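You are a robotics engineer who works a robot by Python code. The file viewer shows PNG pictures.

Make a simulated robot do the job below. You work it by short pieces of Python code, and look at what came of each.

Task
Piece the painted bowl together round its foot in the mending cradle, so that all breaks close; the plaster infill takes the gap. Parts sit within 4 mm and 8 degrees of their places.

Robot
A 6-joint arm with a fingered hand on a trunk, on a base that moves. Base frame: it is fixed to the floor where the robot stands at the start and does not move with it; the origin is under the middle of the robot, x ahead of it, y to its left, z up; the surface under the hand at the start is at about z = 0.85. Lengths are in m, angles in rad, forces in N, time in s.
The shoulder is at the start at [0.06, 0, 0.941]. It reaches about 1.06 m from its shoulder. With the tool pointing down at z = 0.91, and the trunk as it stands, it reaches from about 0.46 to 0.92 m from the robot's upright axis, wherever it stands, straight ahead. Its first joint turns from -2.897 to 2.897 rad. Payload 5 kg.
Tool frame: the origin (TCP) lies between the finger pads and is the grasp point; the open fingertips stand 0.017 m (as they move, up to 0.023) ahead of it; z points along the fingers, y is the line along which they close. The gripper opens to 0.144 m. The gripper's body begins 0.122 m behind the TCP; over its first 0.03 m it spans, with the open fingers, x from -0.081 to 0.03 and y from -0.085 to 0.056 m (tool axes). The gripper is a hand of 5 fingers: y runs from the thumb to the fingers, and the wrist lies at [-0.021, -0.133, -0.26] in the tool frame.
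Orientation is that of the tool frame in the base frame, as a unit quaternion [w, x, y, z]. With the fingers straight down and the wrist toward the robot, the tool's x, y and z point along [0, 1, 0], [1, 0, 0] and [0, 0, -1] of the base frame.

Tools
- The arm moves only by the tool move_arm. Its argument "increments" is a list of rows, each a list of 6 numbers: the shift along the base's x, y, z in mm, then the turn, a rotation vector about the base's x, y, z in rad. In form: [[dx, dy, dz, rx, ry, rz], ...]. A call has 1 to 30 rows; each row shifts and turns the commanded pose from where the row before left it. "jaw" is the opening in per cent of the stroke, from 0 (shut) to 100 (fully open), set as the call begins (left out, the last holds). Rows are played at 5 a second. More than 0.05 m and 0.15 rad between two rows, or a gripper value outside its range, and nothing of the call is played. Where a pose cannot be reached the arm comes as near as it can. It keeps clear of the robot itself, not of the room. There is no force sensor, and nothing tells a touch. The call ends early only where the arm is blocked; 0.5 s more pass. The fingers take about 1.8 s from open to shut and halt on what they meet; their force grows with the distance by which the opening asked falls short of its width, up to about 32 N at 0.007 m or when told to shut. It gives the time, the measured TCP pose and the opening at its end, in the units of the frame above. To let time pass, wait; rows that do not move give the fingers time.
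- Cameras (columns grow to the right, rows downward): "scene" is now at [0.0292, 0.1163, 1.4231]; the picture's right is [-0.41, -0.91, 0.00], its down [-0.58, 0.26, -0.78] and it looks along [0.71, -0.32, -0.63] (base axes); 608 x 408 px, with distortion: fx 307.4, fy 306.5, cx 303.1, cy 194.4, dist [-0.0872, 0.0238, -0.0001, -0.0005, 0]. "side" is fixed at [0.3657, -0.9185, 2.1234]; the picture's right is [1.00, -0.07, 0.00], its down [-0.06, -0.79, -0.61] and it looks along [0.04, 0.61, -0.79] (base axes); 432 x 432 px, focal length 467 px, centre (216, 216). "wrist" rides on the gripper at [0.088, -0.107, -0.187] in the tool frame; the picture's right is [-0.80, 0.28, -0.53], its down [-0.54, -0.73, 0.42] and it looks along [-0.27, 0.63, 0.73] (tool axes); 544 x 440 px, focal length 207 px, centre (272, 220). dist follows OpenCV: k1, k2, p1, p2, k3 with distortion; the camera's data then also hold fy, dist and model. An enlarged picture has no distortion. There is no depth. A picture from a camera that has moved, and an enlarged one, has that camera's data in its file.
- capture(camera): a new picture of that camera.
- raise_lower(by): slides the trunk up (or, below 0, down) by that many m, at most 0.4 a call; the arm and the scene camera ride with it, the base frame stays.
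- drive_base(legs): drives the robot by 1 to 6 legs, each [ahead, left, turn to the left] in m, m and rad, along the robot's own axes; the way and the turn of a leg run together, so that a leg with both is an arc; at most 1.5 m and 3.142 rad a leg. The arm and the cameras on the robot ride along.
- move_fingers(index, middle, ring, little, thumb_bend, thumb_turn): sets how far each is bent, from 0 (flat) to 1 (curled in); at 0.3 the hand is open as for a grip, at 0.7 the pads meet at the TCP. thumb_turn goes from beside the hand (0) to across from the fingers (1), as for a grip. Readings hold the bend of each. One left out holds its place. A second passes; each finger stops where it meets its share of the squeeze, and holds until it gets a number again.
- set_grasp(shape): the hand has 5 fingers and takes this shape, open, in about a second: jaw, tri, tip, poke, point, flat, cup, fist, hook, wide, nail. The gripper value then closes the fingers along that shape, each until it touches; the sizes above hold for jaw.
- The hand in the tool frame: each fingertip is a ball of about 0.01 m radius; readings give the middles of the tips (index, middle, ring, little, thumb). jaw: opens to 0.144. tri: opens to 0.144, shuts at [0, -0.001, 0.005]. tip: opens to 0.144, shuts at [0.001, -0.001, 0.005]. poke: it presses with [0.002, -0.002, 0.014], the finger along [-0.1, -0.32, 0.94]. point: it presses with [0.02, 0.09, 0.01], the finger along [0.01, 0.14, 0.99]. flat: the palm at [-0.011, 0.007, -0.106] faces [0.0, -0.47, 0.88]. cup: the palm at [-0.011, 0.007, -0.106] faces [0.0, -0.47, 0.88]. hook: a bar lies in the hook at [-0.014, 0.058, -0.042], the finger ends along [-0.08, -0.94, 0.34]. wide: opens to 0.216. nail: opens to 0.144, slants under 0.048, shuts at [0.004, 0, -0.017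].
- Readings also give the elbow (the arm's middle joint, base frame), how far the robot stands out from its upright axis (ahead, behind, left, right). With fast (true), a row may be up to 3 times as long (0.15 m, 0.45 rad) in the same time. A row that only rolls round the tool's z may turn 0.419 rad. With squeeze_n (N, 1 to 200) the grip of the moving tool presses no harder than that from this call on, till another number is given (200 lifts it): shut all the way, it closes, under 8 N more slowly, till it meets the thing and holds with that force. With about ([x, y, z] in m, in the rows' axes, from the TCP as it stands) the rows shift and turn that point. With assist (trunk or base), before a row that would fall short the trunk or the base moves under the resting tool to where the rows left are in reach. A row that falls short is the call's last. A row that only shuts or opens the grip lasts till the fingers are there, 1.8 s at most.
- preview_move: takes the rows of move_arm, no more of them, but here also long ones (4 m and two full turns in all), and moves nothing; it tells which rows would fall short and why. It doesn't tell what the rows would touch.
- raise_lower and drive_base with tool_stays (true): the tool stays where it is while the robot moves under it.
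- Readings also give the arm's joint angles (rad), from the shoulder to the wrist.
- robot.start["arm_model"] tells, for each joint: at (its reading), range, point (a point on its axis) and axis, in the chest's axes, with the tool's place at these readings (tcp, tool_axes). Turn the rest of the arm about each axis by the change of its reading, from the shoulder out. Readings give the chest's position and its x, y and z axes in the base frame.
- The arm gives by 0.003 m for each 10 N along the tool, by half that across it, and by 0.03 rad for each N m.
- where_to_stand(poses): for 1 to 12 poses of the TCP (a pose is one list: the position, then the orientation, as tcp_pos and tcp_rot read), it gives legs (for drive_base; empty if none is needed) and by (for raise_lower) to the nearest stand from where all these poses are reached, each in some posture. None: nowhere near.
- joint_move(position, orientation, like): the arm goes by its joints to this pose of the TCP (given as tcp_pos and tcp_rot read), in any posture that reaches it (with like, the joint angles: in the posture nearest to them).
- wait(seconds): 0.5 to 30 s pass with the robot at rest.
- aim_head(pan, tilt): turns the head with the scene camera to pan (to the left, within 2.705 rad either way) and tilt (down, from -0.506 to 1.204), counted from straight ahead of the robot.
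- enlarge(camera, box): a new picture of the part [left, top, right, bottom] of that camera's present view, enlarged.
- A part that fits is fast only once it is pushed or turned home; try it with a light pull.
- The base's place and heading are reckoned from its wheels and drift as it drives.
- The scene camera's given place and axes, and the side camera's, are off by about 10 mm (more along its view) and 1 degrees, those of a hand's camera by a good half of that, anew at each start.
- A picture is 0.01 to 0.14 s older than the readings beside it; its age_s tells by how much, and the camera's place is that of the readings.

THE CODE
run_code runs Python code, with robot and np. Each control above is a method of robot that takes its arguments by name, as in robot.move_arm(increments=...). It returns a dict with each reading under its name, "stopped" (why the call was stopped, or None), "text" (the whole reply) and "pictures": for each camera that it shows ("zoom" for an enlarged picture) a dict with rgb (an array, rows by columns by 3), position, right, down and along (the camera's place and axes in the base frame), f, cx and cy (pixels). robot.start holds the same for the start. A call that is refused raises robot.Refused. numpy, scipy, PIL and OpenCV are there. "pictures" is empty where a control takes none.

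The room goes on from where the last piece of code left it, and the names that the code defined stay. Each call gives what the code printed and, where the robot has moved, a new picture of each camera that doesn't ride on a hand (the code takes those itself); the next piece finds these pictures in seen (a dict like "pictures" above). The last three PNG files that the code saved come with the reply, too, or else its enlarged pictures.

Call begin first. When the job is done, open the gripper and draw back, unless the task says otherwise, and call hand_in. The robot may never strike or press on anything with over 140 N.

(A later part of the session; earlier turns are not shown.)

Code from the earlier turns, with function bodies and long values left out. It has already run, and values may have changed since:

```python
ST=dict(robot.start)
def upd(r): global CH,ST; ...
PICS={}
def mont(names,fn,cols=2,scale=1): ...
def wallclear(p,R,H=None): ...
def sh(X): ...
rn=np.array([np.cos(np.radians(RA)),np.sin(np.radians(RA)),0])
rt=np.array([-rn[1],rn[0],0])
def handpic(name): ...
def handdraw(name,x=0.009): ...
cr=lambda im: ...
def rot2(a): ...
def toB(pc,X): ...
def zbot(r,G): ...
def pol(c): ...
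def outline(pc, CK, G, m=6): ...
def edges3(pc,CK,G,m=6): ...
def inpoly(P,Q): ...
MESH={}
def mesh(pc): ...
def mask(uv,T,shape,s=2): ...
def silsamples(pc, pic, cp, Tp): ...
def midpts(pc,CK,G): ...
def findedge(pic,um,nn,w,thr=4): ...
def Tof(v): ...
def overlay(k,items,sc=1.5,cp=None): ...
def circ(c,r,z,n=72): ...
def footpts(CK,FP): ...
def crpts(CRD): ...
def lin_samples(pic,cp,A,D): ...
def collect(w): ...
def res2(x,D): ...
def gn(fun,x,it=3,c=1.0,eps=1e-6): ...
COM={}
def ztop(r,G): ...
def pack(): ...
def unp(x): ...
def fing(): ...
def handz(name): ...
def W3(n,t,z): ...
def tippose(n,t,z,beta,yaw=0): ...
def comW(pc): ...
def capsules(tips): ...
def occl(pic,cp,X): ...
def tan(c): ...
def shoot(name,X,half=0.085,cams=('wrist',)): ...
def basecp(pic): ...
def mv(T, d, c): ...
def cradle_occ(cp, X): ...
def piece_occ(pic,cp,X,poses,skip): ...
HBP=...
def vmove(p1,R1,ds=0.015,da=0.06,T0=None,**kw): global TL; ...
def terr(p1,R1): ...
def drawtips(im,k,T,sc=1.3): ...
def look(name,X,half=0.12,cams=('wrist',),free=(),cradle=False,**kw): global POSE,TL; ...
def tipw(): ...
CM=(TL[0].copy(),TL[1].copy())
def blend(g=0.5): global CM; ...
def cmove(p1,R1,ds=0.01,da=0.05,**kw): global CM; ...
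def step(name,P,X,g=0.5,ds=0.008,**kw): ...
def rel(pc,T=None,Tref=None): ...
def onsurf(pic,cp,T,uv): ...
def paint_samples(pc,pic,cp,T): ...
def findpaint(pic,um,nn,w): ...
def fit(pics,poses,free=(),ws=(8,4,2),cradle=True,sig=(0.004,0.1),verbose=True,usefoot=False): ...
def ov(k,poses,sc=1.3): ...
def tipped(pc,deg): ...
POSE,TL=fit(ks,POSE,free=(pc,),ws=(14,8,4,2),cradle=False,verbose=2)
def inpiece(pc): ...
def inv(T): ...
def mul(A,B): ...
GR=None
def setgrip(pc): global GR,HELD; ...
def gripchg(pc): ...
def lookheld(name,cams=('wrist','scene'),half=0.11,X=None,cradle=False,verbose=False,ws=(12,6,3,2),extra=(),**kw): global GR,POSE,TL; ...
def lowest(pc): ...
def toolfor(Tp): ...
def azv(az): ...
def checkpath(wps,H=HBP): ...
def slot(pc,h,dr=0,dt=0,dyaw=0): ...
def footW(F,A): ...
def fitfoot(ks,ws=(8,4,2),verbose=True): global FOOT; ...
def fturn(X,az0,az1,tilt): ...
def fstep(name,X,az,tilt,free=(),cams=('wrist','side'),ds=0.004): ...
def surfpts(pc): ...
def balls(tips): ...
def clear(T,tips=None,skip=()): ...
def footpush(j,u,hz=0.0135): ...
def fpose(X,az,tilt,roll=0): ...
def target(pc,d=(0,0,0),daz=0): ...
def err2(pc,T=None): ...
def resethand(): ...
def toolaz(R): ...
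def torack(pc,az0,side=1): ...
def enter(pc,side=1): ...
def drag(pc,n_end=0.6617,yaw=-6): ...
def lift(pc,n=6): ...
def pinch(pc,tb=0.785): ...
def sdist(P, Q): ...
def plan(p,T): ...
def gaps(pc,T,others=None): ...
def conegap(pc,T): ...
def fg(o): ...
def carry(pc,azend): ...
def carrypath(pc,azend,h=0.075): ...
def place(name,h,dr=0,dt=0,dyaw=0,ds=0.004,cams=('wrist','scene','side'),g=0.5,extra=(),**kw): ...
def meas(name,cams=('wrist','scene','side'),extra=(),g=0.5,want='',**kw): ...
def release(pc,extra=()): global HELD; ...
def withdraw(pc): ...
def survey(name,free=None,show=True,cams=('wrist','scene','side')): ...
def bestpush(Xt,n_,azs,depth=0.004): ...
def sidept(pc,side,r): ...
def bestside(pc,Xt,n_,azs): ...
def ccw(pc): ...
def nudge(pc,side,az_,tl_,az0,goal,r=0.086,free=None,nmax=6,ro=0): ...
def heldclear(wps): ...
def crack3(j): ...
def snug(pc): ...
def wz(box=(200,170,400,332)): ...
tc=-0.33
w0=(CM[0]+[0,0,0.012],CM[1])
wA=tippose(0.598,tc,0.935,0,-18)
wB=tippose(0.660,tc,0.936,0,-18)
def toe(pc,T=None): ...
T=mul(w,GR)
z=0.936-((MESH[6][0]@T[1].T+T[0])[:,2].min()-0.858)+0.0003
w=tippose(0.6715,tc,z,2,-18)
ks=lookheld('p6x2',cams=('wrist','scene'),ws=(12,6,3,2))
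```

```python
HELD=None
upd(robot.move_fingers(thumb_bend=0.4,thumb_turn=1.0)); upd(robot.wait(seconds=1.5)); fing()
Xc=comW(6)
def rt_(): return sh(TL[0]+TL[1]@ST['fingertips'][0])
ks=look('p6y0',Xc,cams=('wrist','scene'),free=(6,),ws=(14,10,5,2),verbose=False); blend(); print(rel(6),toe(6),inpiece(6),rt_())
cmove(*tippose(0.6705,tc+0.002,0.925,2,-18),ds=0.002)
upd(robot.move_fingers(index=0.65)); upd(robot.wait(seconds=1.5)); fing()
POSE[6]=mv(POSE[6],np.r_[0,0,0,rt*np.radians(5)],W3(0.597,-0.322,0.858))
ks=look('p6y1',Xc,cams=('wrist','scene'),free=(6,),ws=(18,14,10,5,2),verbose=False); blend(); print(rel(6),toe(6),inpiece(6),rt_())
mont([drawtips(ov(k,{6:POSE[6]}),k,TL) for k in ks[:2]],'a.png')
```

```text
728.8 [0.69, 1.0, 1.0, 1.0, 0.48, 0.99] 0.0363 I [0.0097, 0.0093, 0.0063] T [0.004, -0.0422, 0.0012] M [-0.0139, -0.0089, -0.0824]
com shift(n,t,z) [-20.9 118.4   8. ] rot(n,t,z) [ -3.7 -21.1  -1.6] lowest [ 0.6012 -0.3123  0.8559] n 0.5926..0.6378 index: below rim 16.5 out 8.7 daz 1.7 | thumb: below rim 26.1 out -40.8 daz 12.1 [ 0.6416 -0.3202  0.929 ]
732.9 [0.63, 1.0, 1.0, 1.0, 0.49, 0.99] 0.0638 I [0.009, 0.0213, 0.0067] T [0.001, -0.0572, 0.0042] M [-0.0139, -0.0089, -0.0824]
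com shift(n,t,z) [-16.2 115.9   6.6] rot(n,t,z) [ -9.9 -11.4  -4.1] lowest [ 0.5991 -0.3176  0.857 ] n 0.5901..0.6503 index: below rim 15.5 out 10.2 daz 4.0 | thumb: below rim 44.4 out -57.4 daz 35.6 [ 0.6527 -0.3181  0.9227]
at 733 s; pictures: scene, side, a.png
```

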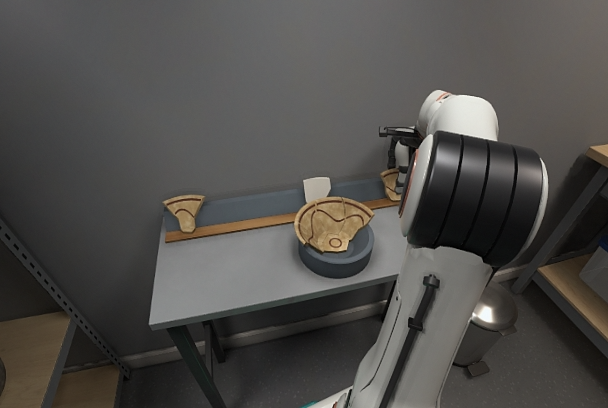

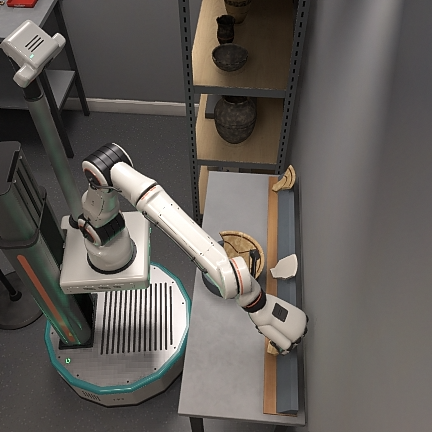

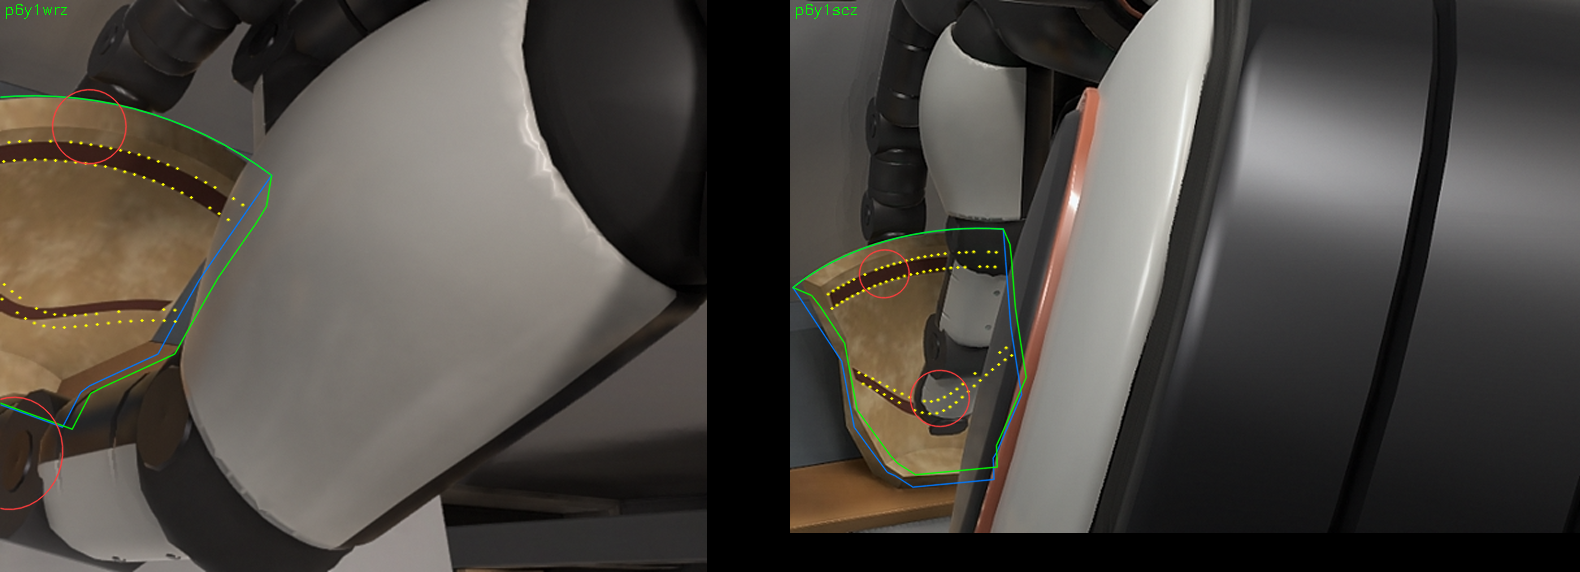

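```python
def cW(pc): return POSE[pc][1]@COM[pc]+POSE[pc][0]
Xc=cW(6)
POSE[6]=mv(POSE[6],np.r_[0,0,0,rn*np.radians(5)],W3(0.597,-0.322,0.858))
ks=look('p6y2',Xc,cams=('wrist','scene','side'),free=(6,),ws=(24,18,14,10,5,2),verbose=False); blend(); print(rel(6),toe(6),inpiece(6),rt_())
mont([drawtips(ov(k,{6:POSE[6]}),k,TL) for k in ks[:2]],'a.png')
```

```text
com shift(n,t,z) [-16.5 120.9   7.6] rot(n,t,z) [ -2.1 -12.8  -0.2] lowest [ 0.5989 -0.3091  0.8589] n 0.5922..0.6484 index: below rim 17.9 out 12.3 daz 1.1 | thumb: below rim 45.7 out -53.9 daz 36.1 [ 0.6523 -0.3188  0.9225]
at 733 s; pictures: a.png
```

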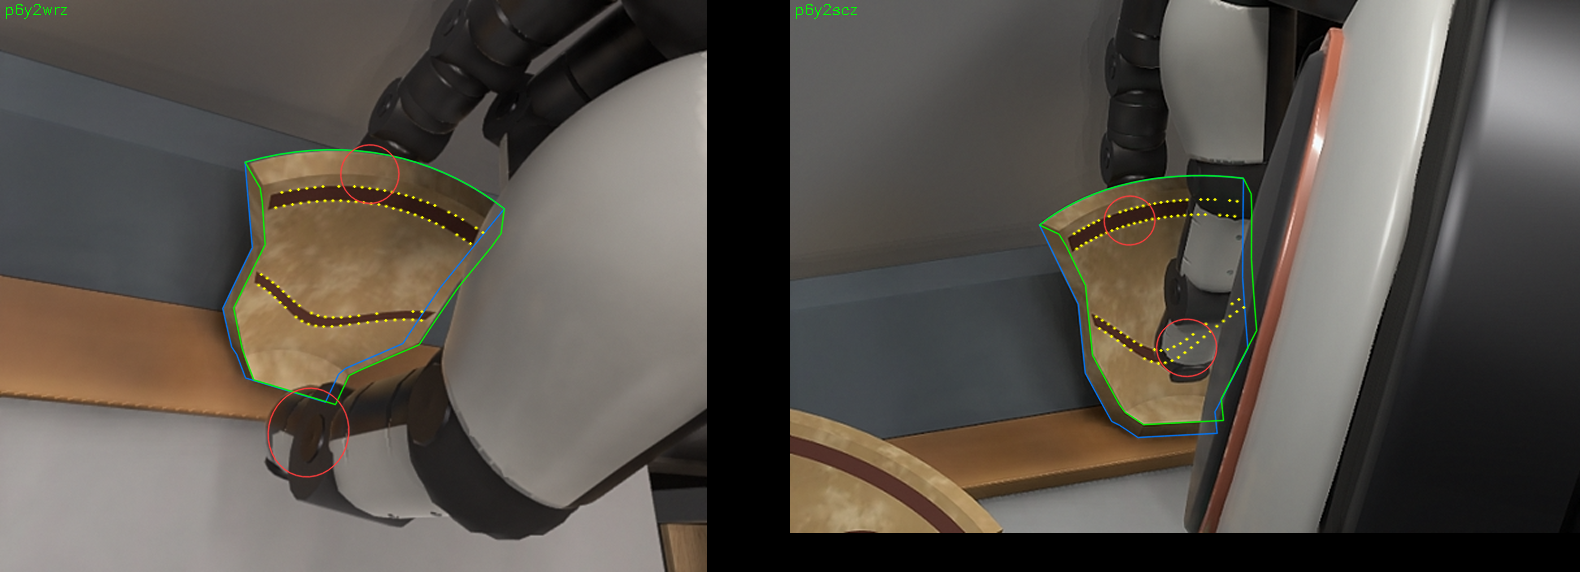

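```python
upd(robot.move_arm(increments=[[0]*6],squeeze_n=12))
for i,(idx,n,t,z,b,y) in enumerate(((0.60,0.668,-0.327,0.919,0,-16),(0.56,0.666,-0.324,0.9155,-2,-13),(0.53,0.664,-0.322,0.9135,-4,-10))):
    w=tippose(n,t,z,b,y); assert wallclear(*w,HBP)>0.002
    old=rt_()
    upd(robot.move_fingers(index=idx)); upd(robot.wait(seconds=0.5)); cmove(*w,ds=0.002,da=0.02); upd(robot.wait(seconds=1)); fing()
    new=sh(w[0]+w[1]@ST['fingertips'][0])
    POSE[6]=mv(POSE[6],np.r_[0,0,0,rt*((new[0]-old[0])*0.8-(new[2]-old[2])*0.4)/0.075],W3(0.597,-0.322,0.858))
    ks=look(f'p6y{3+i}',cW(6),cams=('wrist','scene','side'),free=(6,),ws=(18,14,10,5,2),verbose=False); blend(); print(rel(6),toe(6),inpiece(6),rt_())
mont([drawtips(ov(k,{6:POSE[6]}),k,TL) for k in ks[:2]],'a.png')
```

```text
737.2 [0.59, 1.0, 1.0, 1.0, 0.42, 0.99] 0.0809 I [0.0093, 0.0295, 0.0059] T [0.0004, -0.0648, 0.0043] M [-0.0139, -0.0089, -0.0824]
com shift(n,t,z) [-13.3 119.7   5. ] rot(n,t,z) [-1.4 -7.5 -1.1] lowest [ 0.5984 -0.3093  0.8588] n 0.5920..0.6554 index: below rim 15.7 out 11.5 daz -0.1 | thumb: below rim 53.9 out -64.0 daz 61.9 [ 0.6577 -0.3228  0.9195]
741.0 [0.57, 1.0, 1.0, 1.0, 0.42, 0.99] 0.0849 I [0.008, 0.034, 0.0059] T [0.0004, -0.0648, 0.0043] M [-0.0139, -0.0089, -0.0824]
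com shift(n,t,z) [-14.8 120.3   1.8] rot(n,t,z) [-0.5 -2.2  0. ] lowest [ 0.5931 -0.3087  0.8586] n 0.5881..0.6574 index: below rim 12.8 out 12.4 daz -0.6 | thumb: below rim 58.5 out -63.2 daz 69.6 [ 0.6603 -0.3228  0.9152]
744.6 [0.53, 1.0, 1.0, 1.0, 0.41, 0.99] 0.0905 I [0.0063, 0.0402, 0.0058] T [0.0004, -0.0648, 0.0043] M [-0.0139, -0.0089, -0.0824]
com shift(n,t,z) [-13.7 120.2   0.4] rot(n,t,z) [-0.2  0.   0.7] lowest [ 0.5926 -0.309   0.8586] n 0.5882..0.6599 index: below rim 11.9 out 13.1 daz -0.8 | thumb: below rim 60.1 out -66.3 daz 90.9 [ 0.6632 -0.3229  0.9127]
at 745 s; pictures: scene, side, a.png
```

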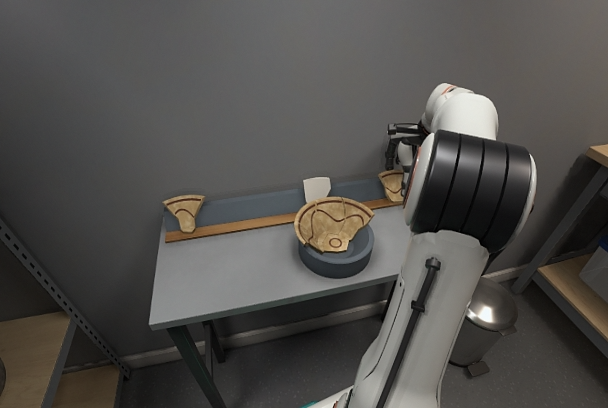

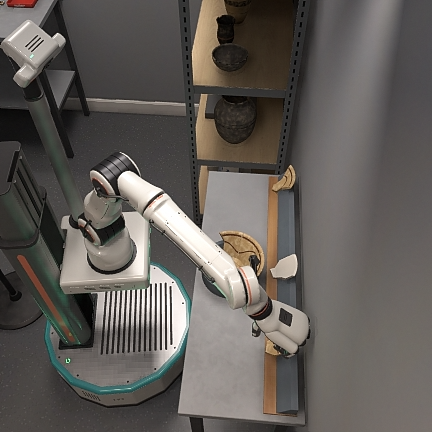

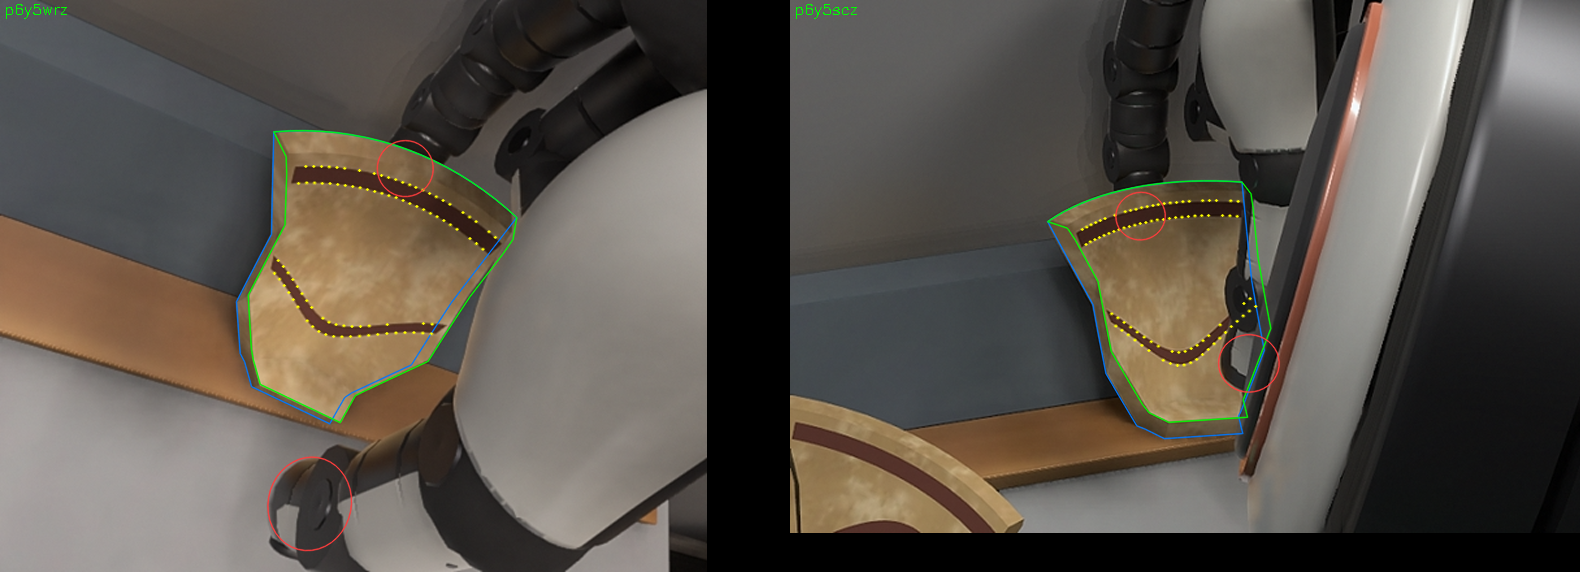

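```python
import re
for k,p in PICS.items():
    if re.match(r'^(p[54126][quvz]\d*|q[54126]a)wrz$',k) and 'tips' in p: print(k,p['tips'][0],p['tips'][4])
```

```text
p5qwrz [0.0105, 0.0394, 0.0074] [0.006, 0.0178, -0.008]
p5uwrz [0.0111, 0.0389, 0.0096] [0.0072, 0.0195, -0.0067]
p5v0wrz [0.0111, 0.0389, 0.0096] [0.006, 0.0177, -0.0058]
p5v1wrz [0.0096, 0.0382, 0.0088] [0.006, 0.0177, -0.0058]
p5v2wrz [0.0096, 0.0382, 0.0088] [0.006, 0.0177, -0.0058]
p5zwrz [0.0096, 0.0382, 0.0088] [0.006, 0.0177, -0.0058]
q5awrz [0.0096, 0.0382, 0.0088] [0.006, 0.0177, -0.0058]
p4qwrz [0.009, 0.0369, 0.0066] [0.0025, 0.0078, -0.0033]
p4uwrz [0.0114, 0.0337, 0.0085] [0.0041, 0.0092, -0.0044]
p4v0wrz [0.0108, 0.0336, 0.0086] [0.0043, 0.0087, -0.0024]
p4v1wrz [0.0108, 0.0336, 0.0086] [0.0043, 0.0093, -0.0025]
p4v2wrz [0.0105, 0.0326, 0.0094] [0.0043, 0.0093, -0.0025]
p4v3wrz [0.0116, 0.0315, 0.0089] [0.0043, 0.0093, -0.0025]
p4v4wrz [0.0118, 0.0301, 0.0093] [0.0039, 0.0088, -0.0032]
p4v5wrz [0.0118, 0.0301, 0.0093] [0.0039, 0.0088, -0.0032]
p4v6wrz [0.0118, 0.0301, 0.0093] [0.0039, 0.0088, -0.0032]
p4zwrz [0.0118, 0.0301, 0.0093] [0.0039, 0.0088, -0.0032]
q4awrz [0.0118, 0.0301, 0.0093] [0.0039, 0.0088, -0.0032]
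p1qwrz [0.0121, 0.0377, 0.0066] [0.0039, 0.012, -0.0057]
p1uwrz [0.0114, 0.0346, 0.0091] [0.0049, 0.013, -0.0039]
p1v0wrz [0.0099, 0.035, 0.0091] [0.0047, 0.0116, -0.0035]
p1v1wrz [0.0106, 0.0341, 0.0087] [0.0053, 0.0115, -0.0031]
p1v2wrz [0.0088, 0.0319, 0.0091] [0.0046, 0.0108, -0.0041]
p1v3wrz [0.0087, 0.0307, 0.009] [0.0041, 0.0096, -0.0056]
p1v4wrz [0.0087, 0.0307, 0.009] [0.0041, 0.0096, -0.0056]
p1v5wrz [0.0087, 0.0307, 0.009] [0.0041, 0.0096, -0.0056]
p1zwrz [0.0087, 0.0307, 0.009] [0.0041, 0.0096, -0.0056]
q1awrz [0.0087, 0.0307, 0.009] [0.0037, 0.0117, -0.0047]
p2qwrz [0.0094, 0.0382, 0.0071] [0.0049, 0.0109, -0.005]
p2uwrz [0.0099, 0.0356, 0.0076] [0.0051, 0.0127, -0.0049]
p2v0wrz [0.0096, 0.0331, 0.0082] [0.0034, 0.0086, -0.0045]
p2v1wrz [0.0099, 0.0318, 0.0077] [0.0034, 0.0086, -0.0045]
p2v2wrz [0.0099, 0.0318, 0.0077] [0.0027, 0.0079, -0.0039]
p2v3wrz [0.0099, 0.0344, 0.0084] [0.0064, 0.013, -0.004]
p2v4wrz [0.0099, 0.0344, 0.0084] [0.0057, 0.0127, -0.0037]
p2v5wrz [0.0099, 0.0344, 0.0084] [0.0057, 0.0127, -0.0037]
p2v6wrz [0.0099, 0.0344, 0.0084] [0.0057, 0.0127, -0.0037]
p2v7wrz [0.0099, 0.0344, 0.0084] [0.0057, 0.0127, -0.0037]
p2zwrz [0.0099, 0.0344, 0.0084] [0.0057, 0.0127, -0.0037]
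q2awrz [0.0099, 0.0344, 0.0084] [0.0058, 0.0128, -0.0028]
p6qwrz [0.0093, 0.038, 0.0072] [0.0043, 0.0099, -0.0041]
p6uwrz [0.0104, 0.0357, 0.0075] [0.005, 0.0123, -0.0046]
p6v0wrz [0.0087, 0.0234, 0.008] [0.0025, 0.0014, -0.0093]
p6v1wrz [0.0092, 0.0103, 0.0067] [0.003, -0.0082, -0.0151]
p6v2wrz [0.0092, 0.0103, 0.0067] [0.0032, -0.0099, -0.0144]
p6v3wrz [0.0092, 0.0103, 0.0067] [0.0032, -0.0099, -0.0144]
at 745 s; pictures: none, as the robot has not moved
```

```python
def pinch(pc,tb=0.79,ib=0.61,sq=22,tag=''):
    Xc=cW(pc)
    upd(robot.move_fingers(thumb_bend=0.6)); upd(robot.wait(seconds=1.0))
    upd(robot.move_fingers(thumb_bend=0.74)); upd(robot.wait(seconds=1.0)); fing()
    upd(robot.move_fingers(thumb_bend=tb)); upd(robot.wait(seconds=1.5)); fing()
    upd(robot.move_fingers(index=ib)); upd(robot.wait(seconds=1.5)); fing()
    ks=look(f'p{pc}q{tag}',Xc,cams=('wrist','scene','side'),free=(pc,),ws=(14,10,5,2),verbose=False); print(rel(pc),inpiece(pc))
    upd(robot.move_arm(increments=[[0]*6],squeeze_n=sq)); upd(robot.wait(seconds=1.5))
    upd(robot.move_fingers(index=ib)); upd(robot.wait(seconds=1.5)); fing()
    ks=look(f'p{pc}u{tag}',Xc,cams=('wrist','scene','side'),free=(pc,),ws=(14,10,5,2),verbose=False); print(rel(pc),inpiece(pc)); setgrip(pc); blend()
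    return ks
w=tippose(0.664,cW(6)@rt,0.9120,-4,-8); print(wallclear(*w,HBP)); cmove(*w,ds=0.002,da=0.02); upd(robot.wait(seconds=0.5))
ks=look('p6y6',cW(6),cams=('wrist','scene','side'),free=(6,),ws=(14,10,5,2),verbose=False); blend(); print(rel(6),toe(6),inpiece(6),rt_())
ks=pinch(6,tag='2')
mont([drawtips(ov(k,{6:POSE[6]}),k,TL) for k in ks[:2]],'a.png')
```

```text
0.0035138331374685583
com shift(n,t,z) [-13.9 120.    0.7] rot(n,t,z) [-0.3 -0.9  0.3] lowest [ 0.593  -0.3091  0.8583] n 0.5883..0.6591 index: below rim 13.4 out 12.2 daz -0.1 | thumb: below rim 62.1 out -70.6 daz 89.4 [ 0.6611 -0.322   0.9128]
750.7 [0.52, 1.0, 1.0, 1.0, 0.74, 1.0] 0.0277 I [0.0059, 0.0411, 0.0052] T [0.0024, -0.0013, 0.0003] M [-0.0139, -0.0089, -0.0824]
753.5 [0.54, 1.0, 1.0, 1.0, 0.79, 1.0] 0.013 I [0.009, 0.038, 0.006] T [0.0055, 0.0132, -0.0062] M [-0.0139, -0.0089, -0.0824]
756.3 [0.55, 1.0, 1.0, 1.0, 0.76, 1.0] 0.0158 I [0.0088, 0.0357, 0.0065] T [0.0039, 0.0085, -0.0043] M [-0.0139, -0.0089, -0.0824]
com shift(n,t,z) [-14.6 121.2   1. ] rot(n,t,z) [-0.2 -0.9  1.7] index: below rim 14.7 out 11.2 daz -0.2 | thumb: below rim 20.2 out -18.0 daz -0.7
761.3 [0.56, 1.0, 1.0, 1.0, 0.79, 1.0] 0.0113 I [0.0091, 0.0339, 0.0067] T [0.0045, 0.0106, -0.0038] M [-0.0139, -0.0089, -0.0824]
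com shift(n,t,z) [-15.6 121.5   0.9] rot(n,t,z) [-0.1 -0.8  1.2] index: below rim 14.9 out 10.2 daz 0.1 | thumb: below rim 18.6 out -15.5 daz -0.6
at 761 s; pictures: scene, side, a.png
```

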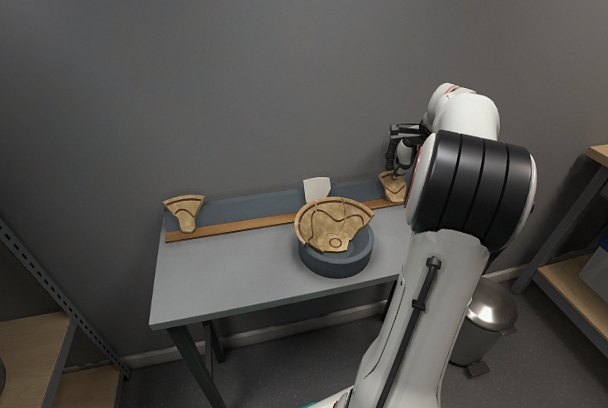

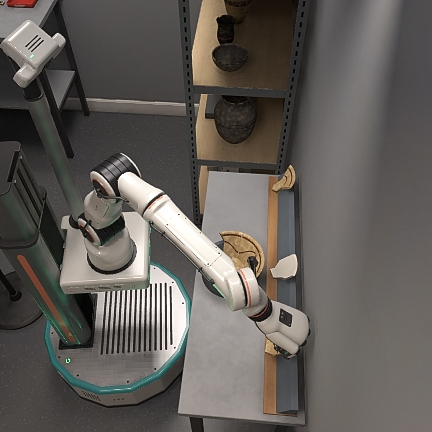

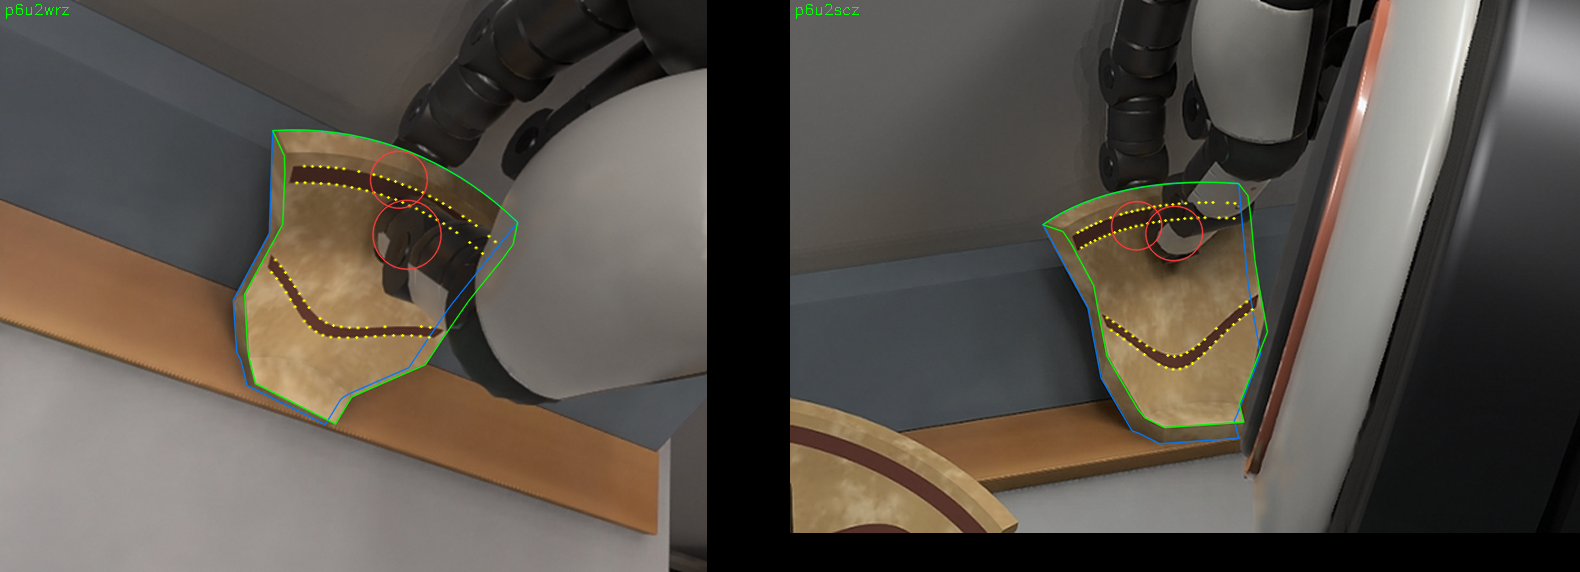

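```python
def lift(pc,n=8,tag=''):
    for i in range(n):
        cmove(CM[0]+W3(0,0,0.004),CM[1],ds=0.002); upd(robot.wait(seconds=1))
        ks=lookheld(f'p{pc}v{tag}{i}',cams=('wrist','scene'),ws=(18,12,6,3,2)); print('   ',rel(pc),lowest(pc),ST['bend'],ST['fingertips'][0],ST['fingertips'][4])
        if lowest(pc)>0.863 or ST['fingertips'][4][1]<-0.002: break
    fing(); return ks
ks=lift(6,8,'b')
mont([drawtips(ov(k,{6:POSE[6]}),k,TL) for k in ks[:2]],'a.png')
```

```text
p6vb0 in-hand change com [-0.2  0.4  1.5] rot [-0.8  0.   0.1] | index: below rim 14.1 out 9.5 daz 0.2 | thumb: below rim 17.2 out -16.7 daz -0.4
    com shift(n,t,z) [-15.2 120.5   0.3] rot(n,t,z) [-0.3 -1.4  1.3] 0.8576 [0.56, 1.0, 1.0, 1.0, 0.78, 1.0] [0.0091, 0.0339, 0.0067] [0.0046, 0.0103, -0.0043]
p6vb1 in-hand change com [0.7 1.6 2.2] rot [-4.6  0.1  1.2] | index: below rim 14.6 out 9.1 daz -0.2 | thumb: below rim 15.8 out -15.1 daz -0.9
    com shift(n,t,z) [-14.8 121.1   3.5] rot(n,t,z) [-0.9 -6.   0.1] 0.8582 [0.57, 1.0, 1.0, 1.0, 0.77, 1.0] [0.0083, 0.0333, 0.0068] [0.0047, 0.0114, -0.003]
p6vb2 in-hand change com [-0.8  2.1  1.4] rot [-4.5  1.6 -3.6] | index: below rim 16.3 out 7.8 daz -0.4 | thumb: below rim 14.4 out -15.9 daz -1.0
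    com shift(n,t,z) [-11.8 120.5   6.4] rot(n,t,z) [  0.5 -10.8   3.5] 0.8581 [0.57, 1.0, 1.0, 1.0, 0.78, 1.0] [0.0079, 0.0314, 0.007] [0.0031, 0.0106, -0.0036]
p6vb3 in-hand change com [0.2 1.1 0.9] rot [-1.8  1.  -0.6] | index: below rim 16.2 out 7.5 daz -0.3 | thumb: below rim 13.8 out -16.8 daz 0.3
    com shift(n,t,z) [-10.4 121.1   9.1] rot(n,t,z) [  1.3 -12.7   3.9] 0.8596 [0.57, 1.0, 1.0, 1.0, 0.78, 1.0] [0.0079, 0.0314, 0.007] [0.0044, 0.0096, -0.0036]
p6vb4 in-hand change com [-0.  0. -0.] rot [ 0.   0.1 -0. ] | index: below rim 16.3 out 7.5 daz -0.3 | thumb: below rim 13.9 out -16.8 daz 0.4
    com shift(n,t,z) [-10.5 120.2  12.3] rot(n,t,z) [  1.3 -12.7   3.9] 0.8627 [0.57, 1.0, 1.0, 1.0, 0.78, 1.0] [0.0079, 0.0314, 0.007] [0.0044, 0.0096, -0.0036]
p6vb5 in-hand change com [0.  0.  0.1] rot [0. 0. 0.] | index: below rim 16.2 out 7.5 daz -0.3 | thumb: below rim 13.8 out -16.9 daz 0.4
    com shift(n,t,z) [-10.3 119.7  16.5] rot(n,t,z) [  1.3 -12.7   3.9] 0.867 [0.57, 1.0, 1.0, 1.0, 0.78, 1.0] [0.0079, 0.0314, 0.007] [0.0044, 0.0096, -0.0036]
772.9 [0.57, 1.0, 1.0, 1.0, 0.78, 1.0] 0.0094 I [0.0079, 0.0314, 0.007] T [0.0044, 0.0096, -0.0036] M [-0.0139, -0.0089, -0.0824]
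at 773 s; pictures: scene, side, a.png
```

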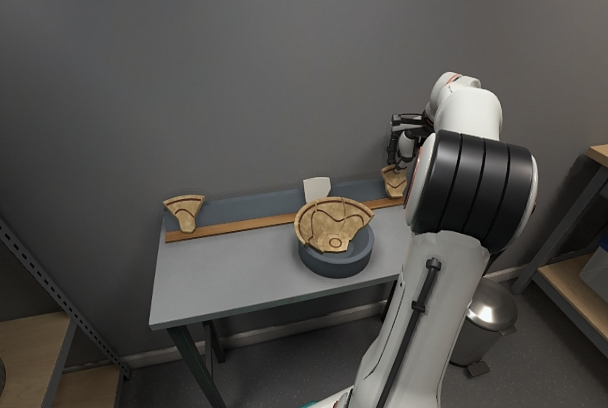

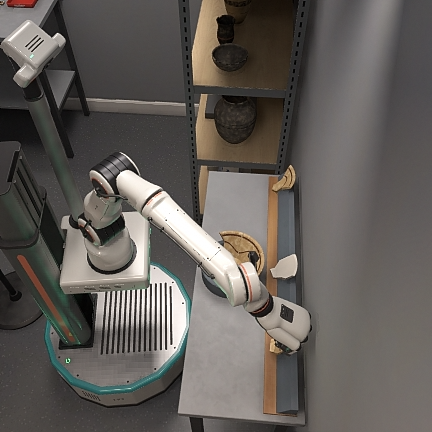

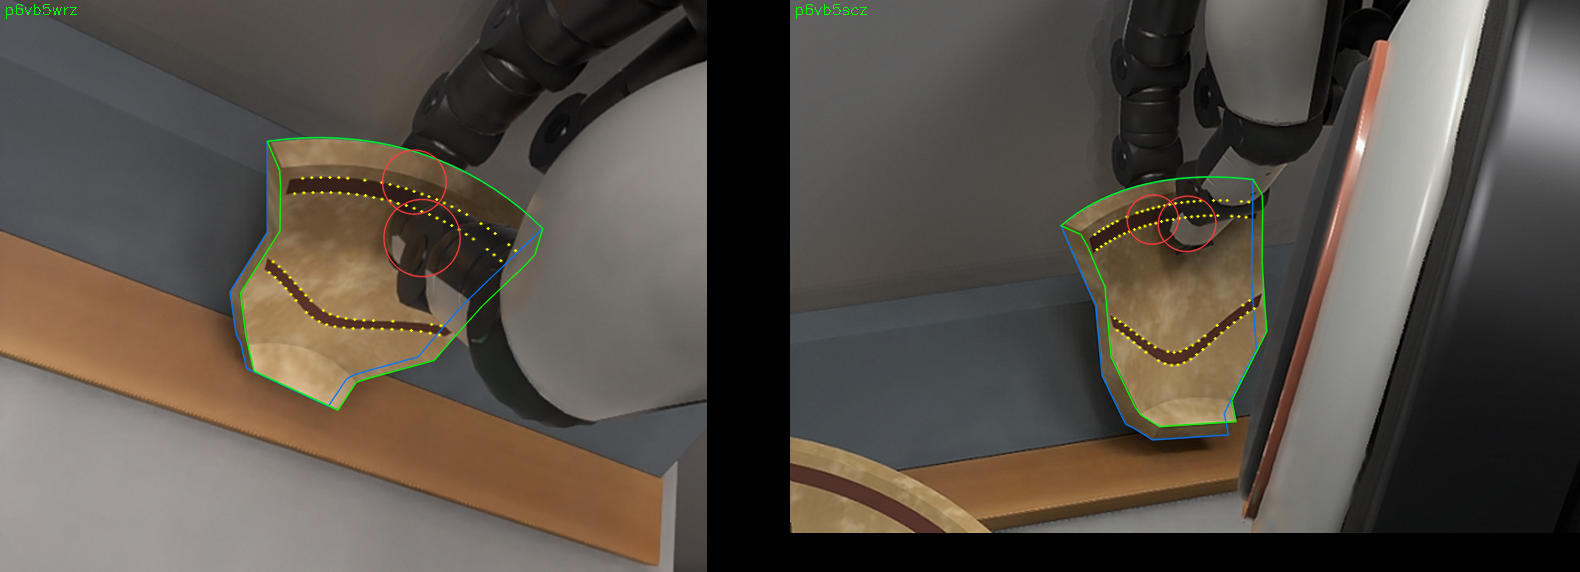

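```python
blend(); wps=carrypath(6,-122,0.085); checkpath(wps); heldclear(wps); print(clear(toolfor(slot(6,0)),skip=(6,)))
```

```text
path: ik err 0.0 max joint step 0.16 wall 0.007 min q2 -0.07 end q [ 0.4266 -0.0656  0.      1.6989 -1.0139  2.0692  1.1836]
held piece clearance (0.0148, 2) hand (88.2, 'cradle', 'idx')
{'cradle': (np.float64(4.4), 'idx'), 2: (np.float64(27.2), 'th')}
at 773 s; pictures: none, as the robot has not moved
```

```python
ks=carry(6,-122)
mont([drawtips(ov(k,POSE),k,TL) for k in ks[:2]],'a.png')
sr,st,sy=snug(6)
```

```text
path: ik err 0.0 max joint step 0.16 wall 0.007 min q2 -0.07 end q [ 0.4266 -0.0656  0.      1.6989 -1.0139  2.0692  1.1836]
{'cradle': (np.float64(4.4), 'idx'), 2: (np.float64(27.2), 'th')}
p6z in-hand change com [-0.1  0.3  0.4] rot [-0.3  0.2 -0.1] | index: below rim 16.0 out 7.3 daz -0.3 | thumb: below rim 13.5 out -17.0 daz 0.5
q6awrz/6:53:0.24 q6awrzP/6:53:0.12 q6awrz/cr:21:0.19 q6ascz/6:38:0.29 q6asczP/6:39:0.43 q6ascz/cr:13:0.06 q6asiz/6:15:0.48 q6asiz/cr:12:0.33
 cam corr wrist [-0.1  0.1  0.3] [0.04 0.01 0.04] sd [0.16 0.12 0.34]
 piece 6 sd [0.11 0.1  0.16] [0.13 0.14 0.14]
q6a in-hand change com [ 0.5  0.5 -0.3] rot [-1.6  0.4 -0.1] | index: below rim 16.9 out 7.8 daz -0.5 | thumb: below rim 13.7 out -16.5 daz 0.2
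pc6 d(rad,ccw,z) [ 0.9 -0.  85.6] rot(rad,ccw,z) [ 0.1 -2.2  0.4] max 86.9
785.3 [0.57, 1.0, 1.0, 1.0, 0.78, 1.0] 0.0096 I [0.0079, 0.0314, 0.007] T [0.0044, 0.0096, -0.0036] M [-0.0139, -0.0089, -0.0824]
snug dr,dt mm [ 0.5 -0.8] yaw 0.0 rms 0.23 {'foot': -0.3, 2: 0.3}
at 785 s; pictures: scene, side, a.png
```

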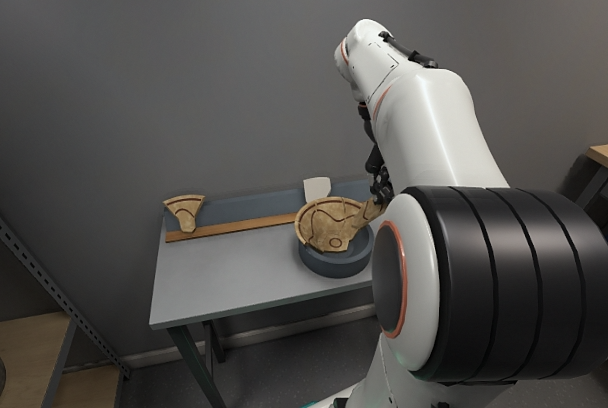

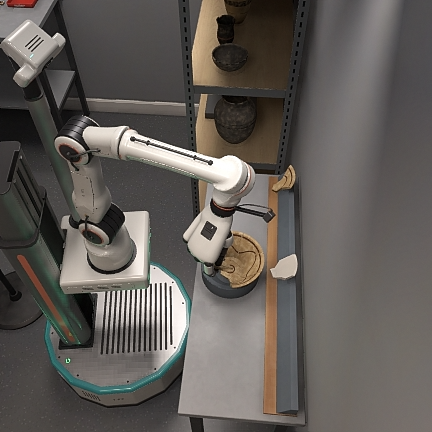

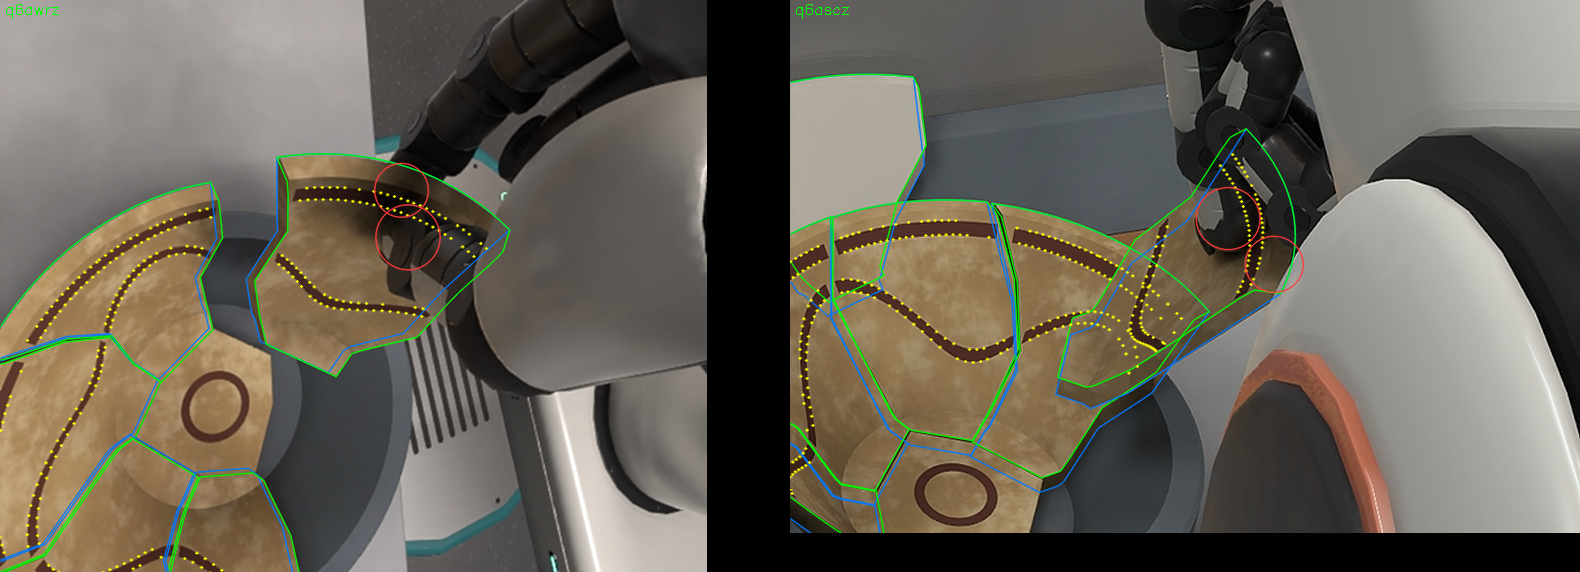

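```python
ks=place('q6b',0.04,sr+0.002,st-0.002,sy,ds=0.008)
ks=place('q6c',0.022,sr+0.002,st-0.002,sy,ds=0.005)
upd(robot.move_arm(increments=[[0]*6],squeeze_n=12)); upd(robot.wait(seconds=1.5)); fing()
ks=meas('q6d')
mont([drawtips(ov(k,POSE),k,TL) for k in ks[:2]],'a.png')
```

```text
q6b in-hand change com [0.  0.2 0.1] rot [-0.2  0.3 -0.2] | index: below rim 17.0 out 7.7 daz -0.5 | thumb: below rim 13.6 out -16.5 daz 0.3
   want [ 2.4558 -2.7589 40.    ] pc6 d(rad,ccw,z) [ 3.  -3.1 39.8] rot(rad,ccw,z) [ 0.1 -0.3  0. ] max 40.3 gaps {'foot': 2.7, 2: 2.9} cone 34.1
q6c in-hand change com [-0.   0.1  0.3] rot [-0.1 -0.1  0.1] | index: below rim 16.7 out 7.5 daz -0.5 | thumb: below rim 13.3 out -16.7 daz 0.3
   want [ 2.4558 -2.7589 22.    ] pc6 d(rad,ccw,z) [ 2.4 -2.6 21.2] rot(rad,ccw,z) [-0.  -0.4  0. ] max 21.7 gaps {'foot': 2.1, 2: 2.4} cone 16.5
792.0 [0.57, 1.0, 1.0, 1.0, 0.78, 1.0] 0.0099 I [0.0074, 0.0332, 0.0069] T [0.006, 0.0112, -0.0046] M [-0.0139, -0.0089, -0.0824]
q6d in-hand change com [1.7 1.7 0.7] rot [-1.5 -2.8 10.1] | index: below rim 16.2 out 7.8 daz -0.2 | thumb: below rim 11.6 out -16.5 daz -1.1
   want  pc6 d(rad,ccw,z) [ 4.  -1.3 19.9] rot(rad,ccw,z) [-6.3 -1.2 -8.5] max 24.6 gaps {'foot': 1.2, 2: 1.2} cone 6.9
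at 792 s; pictures: scene, side, a.png
```

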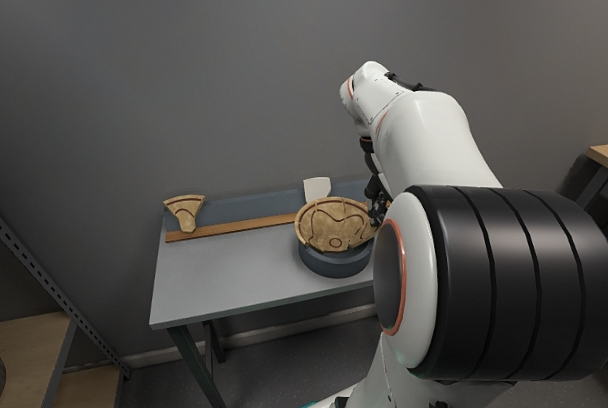

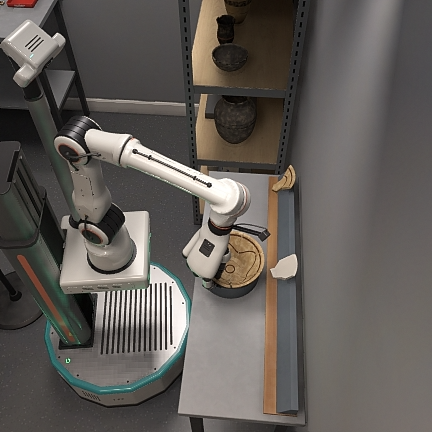

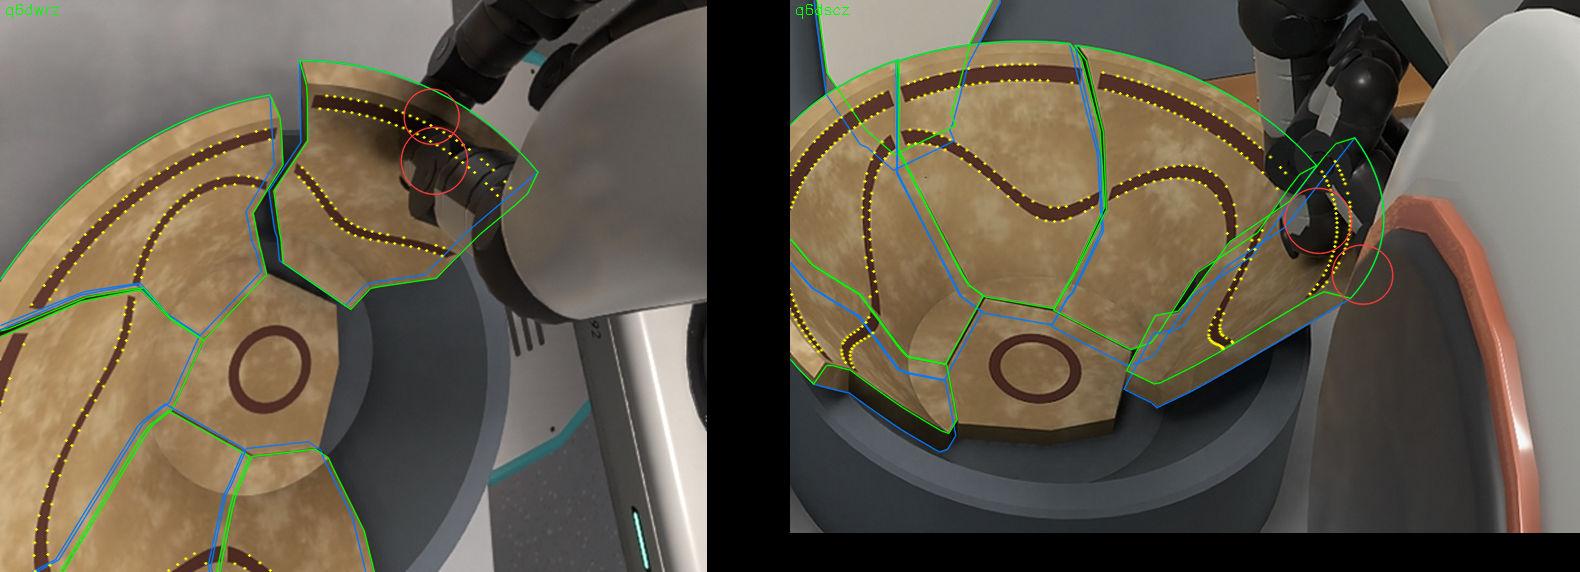

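```python
ks=meas('q6e')
w=toolfor(slot(6,0.021,sr+0.002,st-0.002,sy)); checkpath([w]); heldclear([w]); print(clear(toolfor(slot(6,0)),skip=(6,)))
ks=place('q6f',0.021,sr+0.002,st-0.002,sy,ds=0.003)
upd(robot.move_arm(increments=[[0]*6],squeeze_n=8)); upd(robot.wait(seconds=2)); fing()
ks=meas('q6g')
mont([drawtips(ov(k,POSE),k,TL) for k in ks[:2]],'a.png')
```

```text
q6e in-hand change com [ 0.1 -0.   0.1] rot [-0.1  0.1  0.1] | index: below rim 16.2 out 7.9 daz -0.2 | thumb: below rim 11.5 out -16.5 daz -1.1
   want  pc6 d(rad,ccw,z) [ 4.  -1.2 19.8] rot(rad,ccw,z) [-6.3 -1.3 -8.6] max 24.4 gaps {'foot': 1.2, 2: 1.2} cone 6.6
path: ik err 0.0 max joint step 0.1 wall 0.124 min q2 -0.19 end q [ 0.4672 -0.1854  0.      1.9657 -0.7862  1.6505  1.2751]
held piece clearance (0.0021, 2) hand (24.9, 'cradle', 'idx')
{'cradle': (np.float64(4.4), 'idx')}
q6f in-hand change com [-0.4 -0.2 -0.6] rot [-0.2 -0.6 -0.6] | index: below rim 16.7 out 8.4 daz -0.3 | thumb: below rim 11.9 out -16.0 daz -1.1
   want [ 2.4558 -2.7589 21.    ] pc6 d(rad,ccw,z) [ 1.4 -4.3 21.8] rot(rad,ccw,z) [-0.3 -0.1  0.5] max 22.5 gaps {'foot': 1.1, 2: 3.1} cone 16.9
796.2 [0.57, 1.0, 1.0, 1.0, 0.77, 1.0] 0.0098 I [0.0094, 0.0323, 0.0076] T [0.0048, 0.0105, -0.0035] M [-0.0139, -0.0089, -0.0824]
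q6g in-hand change com [-0.4  1.6  1.5] rot [-4.7  0.7 -3.3] | index: below rim 17.6 out 8.6 daz 0.6 | thumb: below rim 11.3 out -15.3 daz -1.4
   want  pc6 d(rad,ccw,z) [ 2.3 -4.6 19.8] rot(rad,ccw,z) [ 1.2 -5.   3.2] max 23.3 gaps {'foot': 4.3, 2: 0.3} cone 6.3
at 796 s; pictures: scene, side, a.png
```

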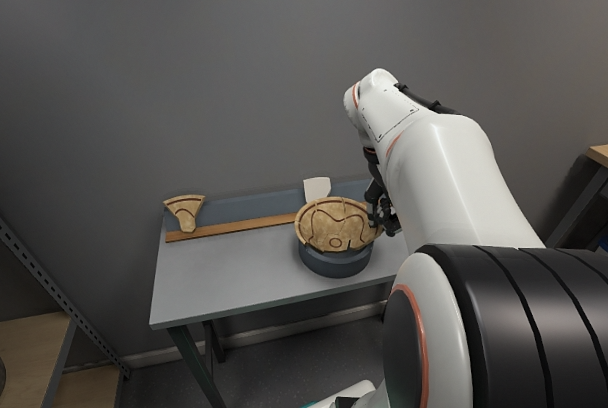

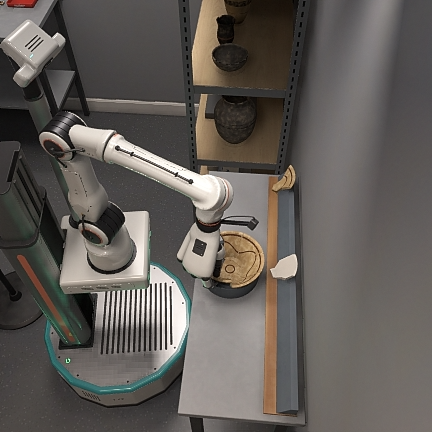

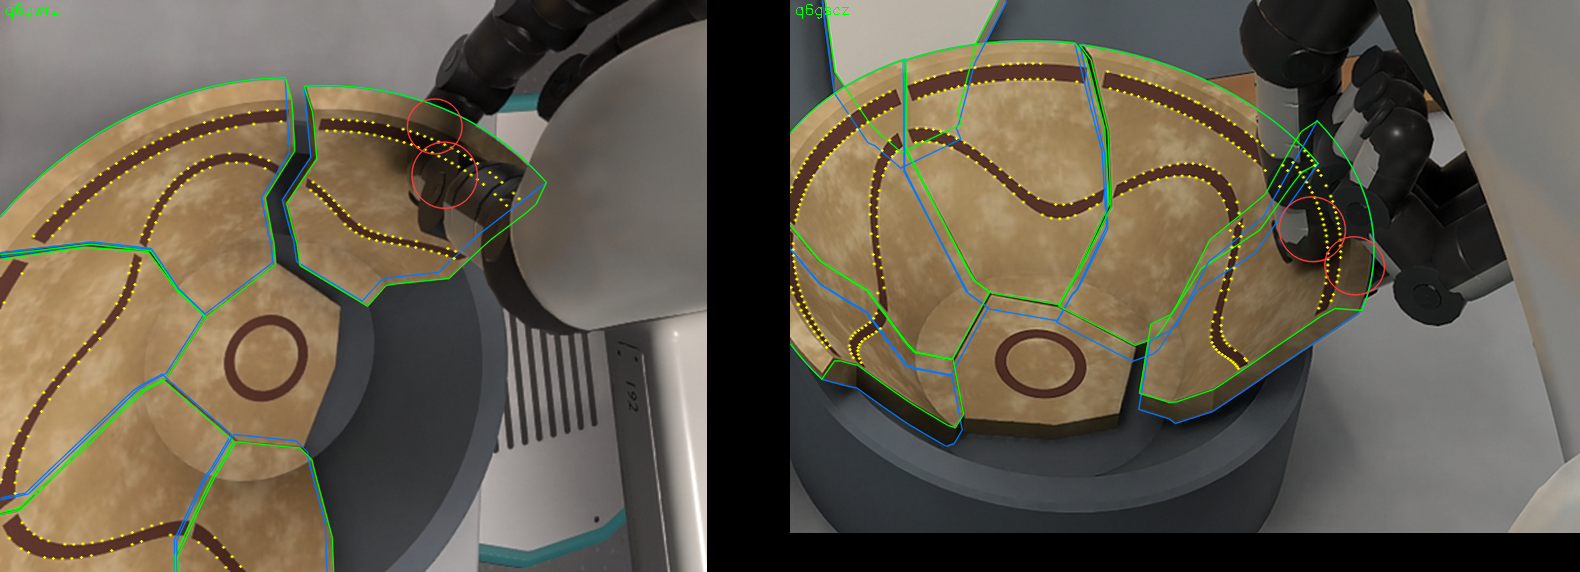

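```python
w=toolfor(slot(6,0.02,sr+0.002,st-0.002,sy)); checkpath([w]); heldclear([w]); print(clear(toolfor(slot(6,0)),skip=(6,)))
ks=place('q6h',0.02,sr+0.002,st-0.002,sy,ds=0.003)
ks=place('q6i',0.013,sr+0.0015,st-0.0015,sy,ds=0.003); fing()
mont([drawtips(ov(k,POSE),k,TL) for k in ks[:2]],'a.png')
```

```text
path: ik err 0.0 max joint step 0.04 wall 0.14 min q2 -0.18 end q [ 0.5336 -0.1659  0.      1.9398 -0.7043  1.673   1.2359]
held piece clearance (0.0052, 2) hand (22.5, 'cradle', 'idx')
{'cradle': (np.float64(2.9), 'idx')}
q6h in-hand change com [0.1 0.1 0.1] rot [-0.3 -0.2  0.1] | index: below rim 17.6 out 8.6 daz 0.5 | thumb: below rim 11.2 out -15.2 daz -1.6
   want [ 2.4558 -2.7589 20.    ] pc6 d(rad,ccw,z) [ 2.3 -2.  19.8] rot(rad,ccw,z) [-0.2 -0.  -0.1] max 20.1 gaps {'foot': 1.7, 2: 1.8} cone 16.1
q6i in-hand change com [-0.1  0.1  0.1] rot [-0.   0.1  0. ] | index: below rim 17.5 out 8.5 daz 0.6 | thumb: below rim 11.1 out -15.3 daz -1.5
   want [ 1.9558 -2.2589 13.    ] pc6 d(rad,ccw,z) [ 2.1 -0.9 12.5] rot(rad,ccw,z) [-0.1 -0.  -0.1] max 12.7 gaps {'foot': 1.3, 2: 0.6} cone 9.7
799.0 [0.57, 1.0, 1.0, 1.0, 0.77, 1.0] 0.0098 I [0.0094, 0.0323, 0.0076] T [0.0048, 0.0105, -0.0035] M [-0.0139, -0.0089, -0.0824]
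at 799 s; pictures: scene, side, a.png
```

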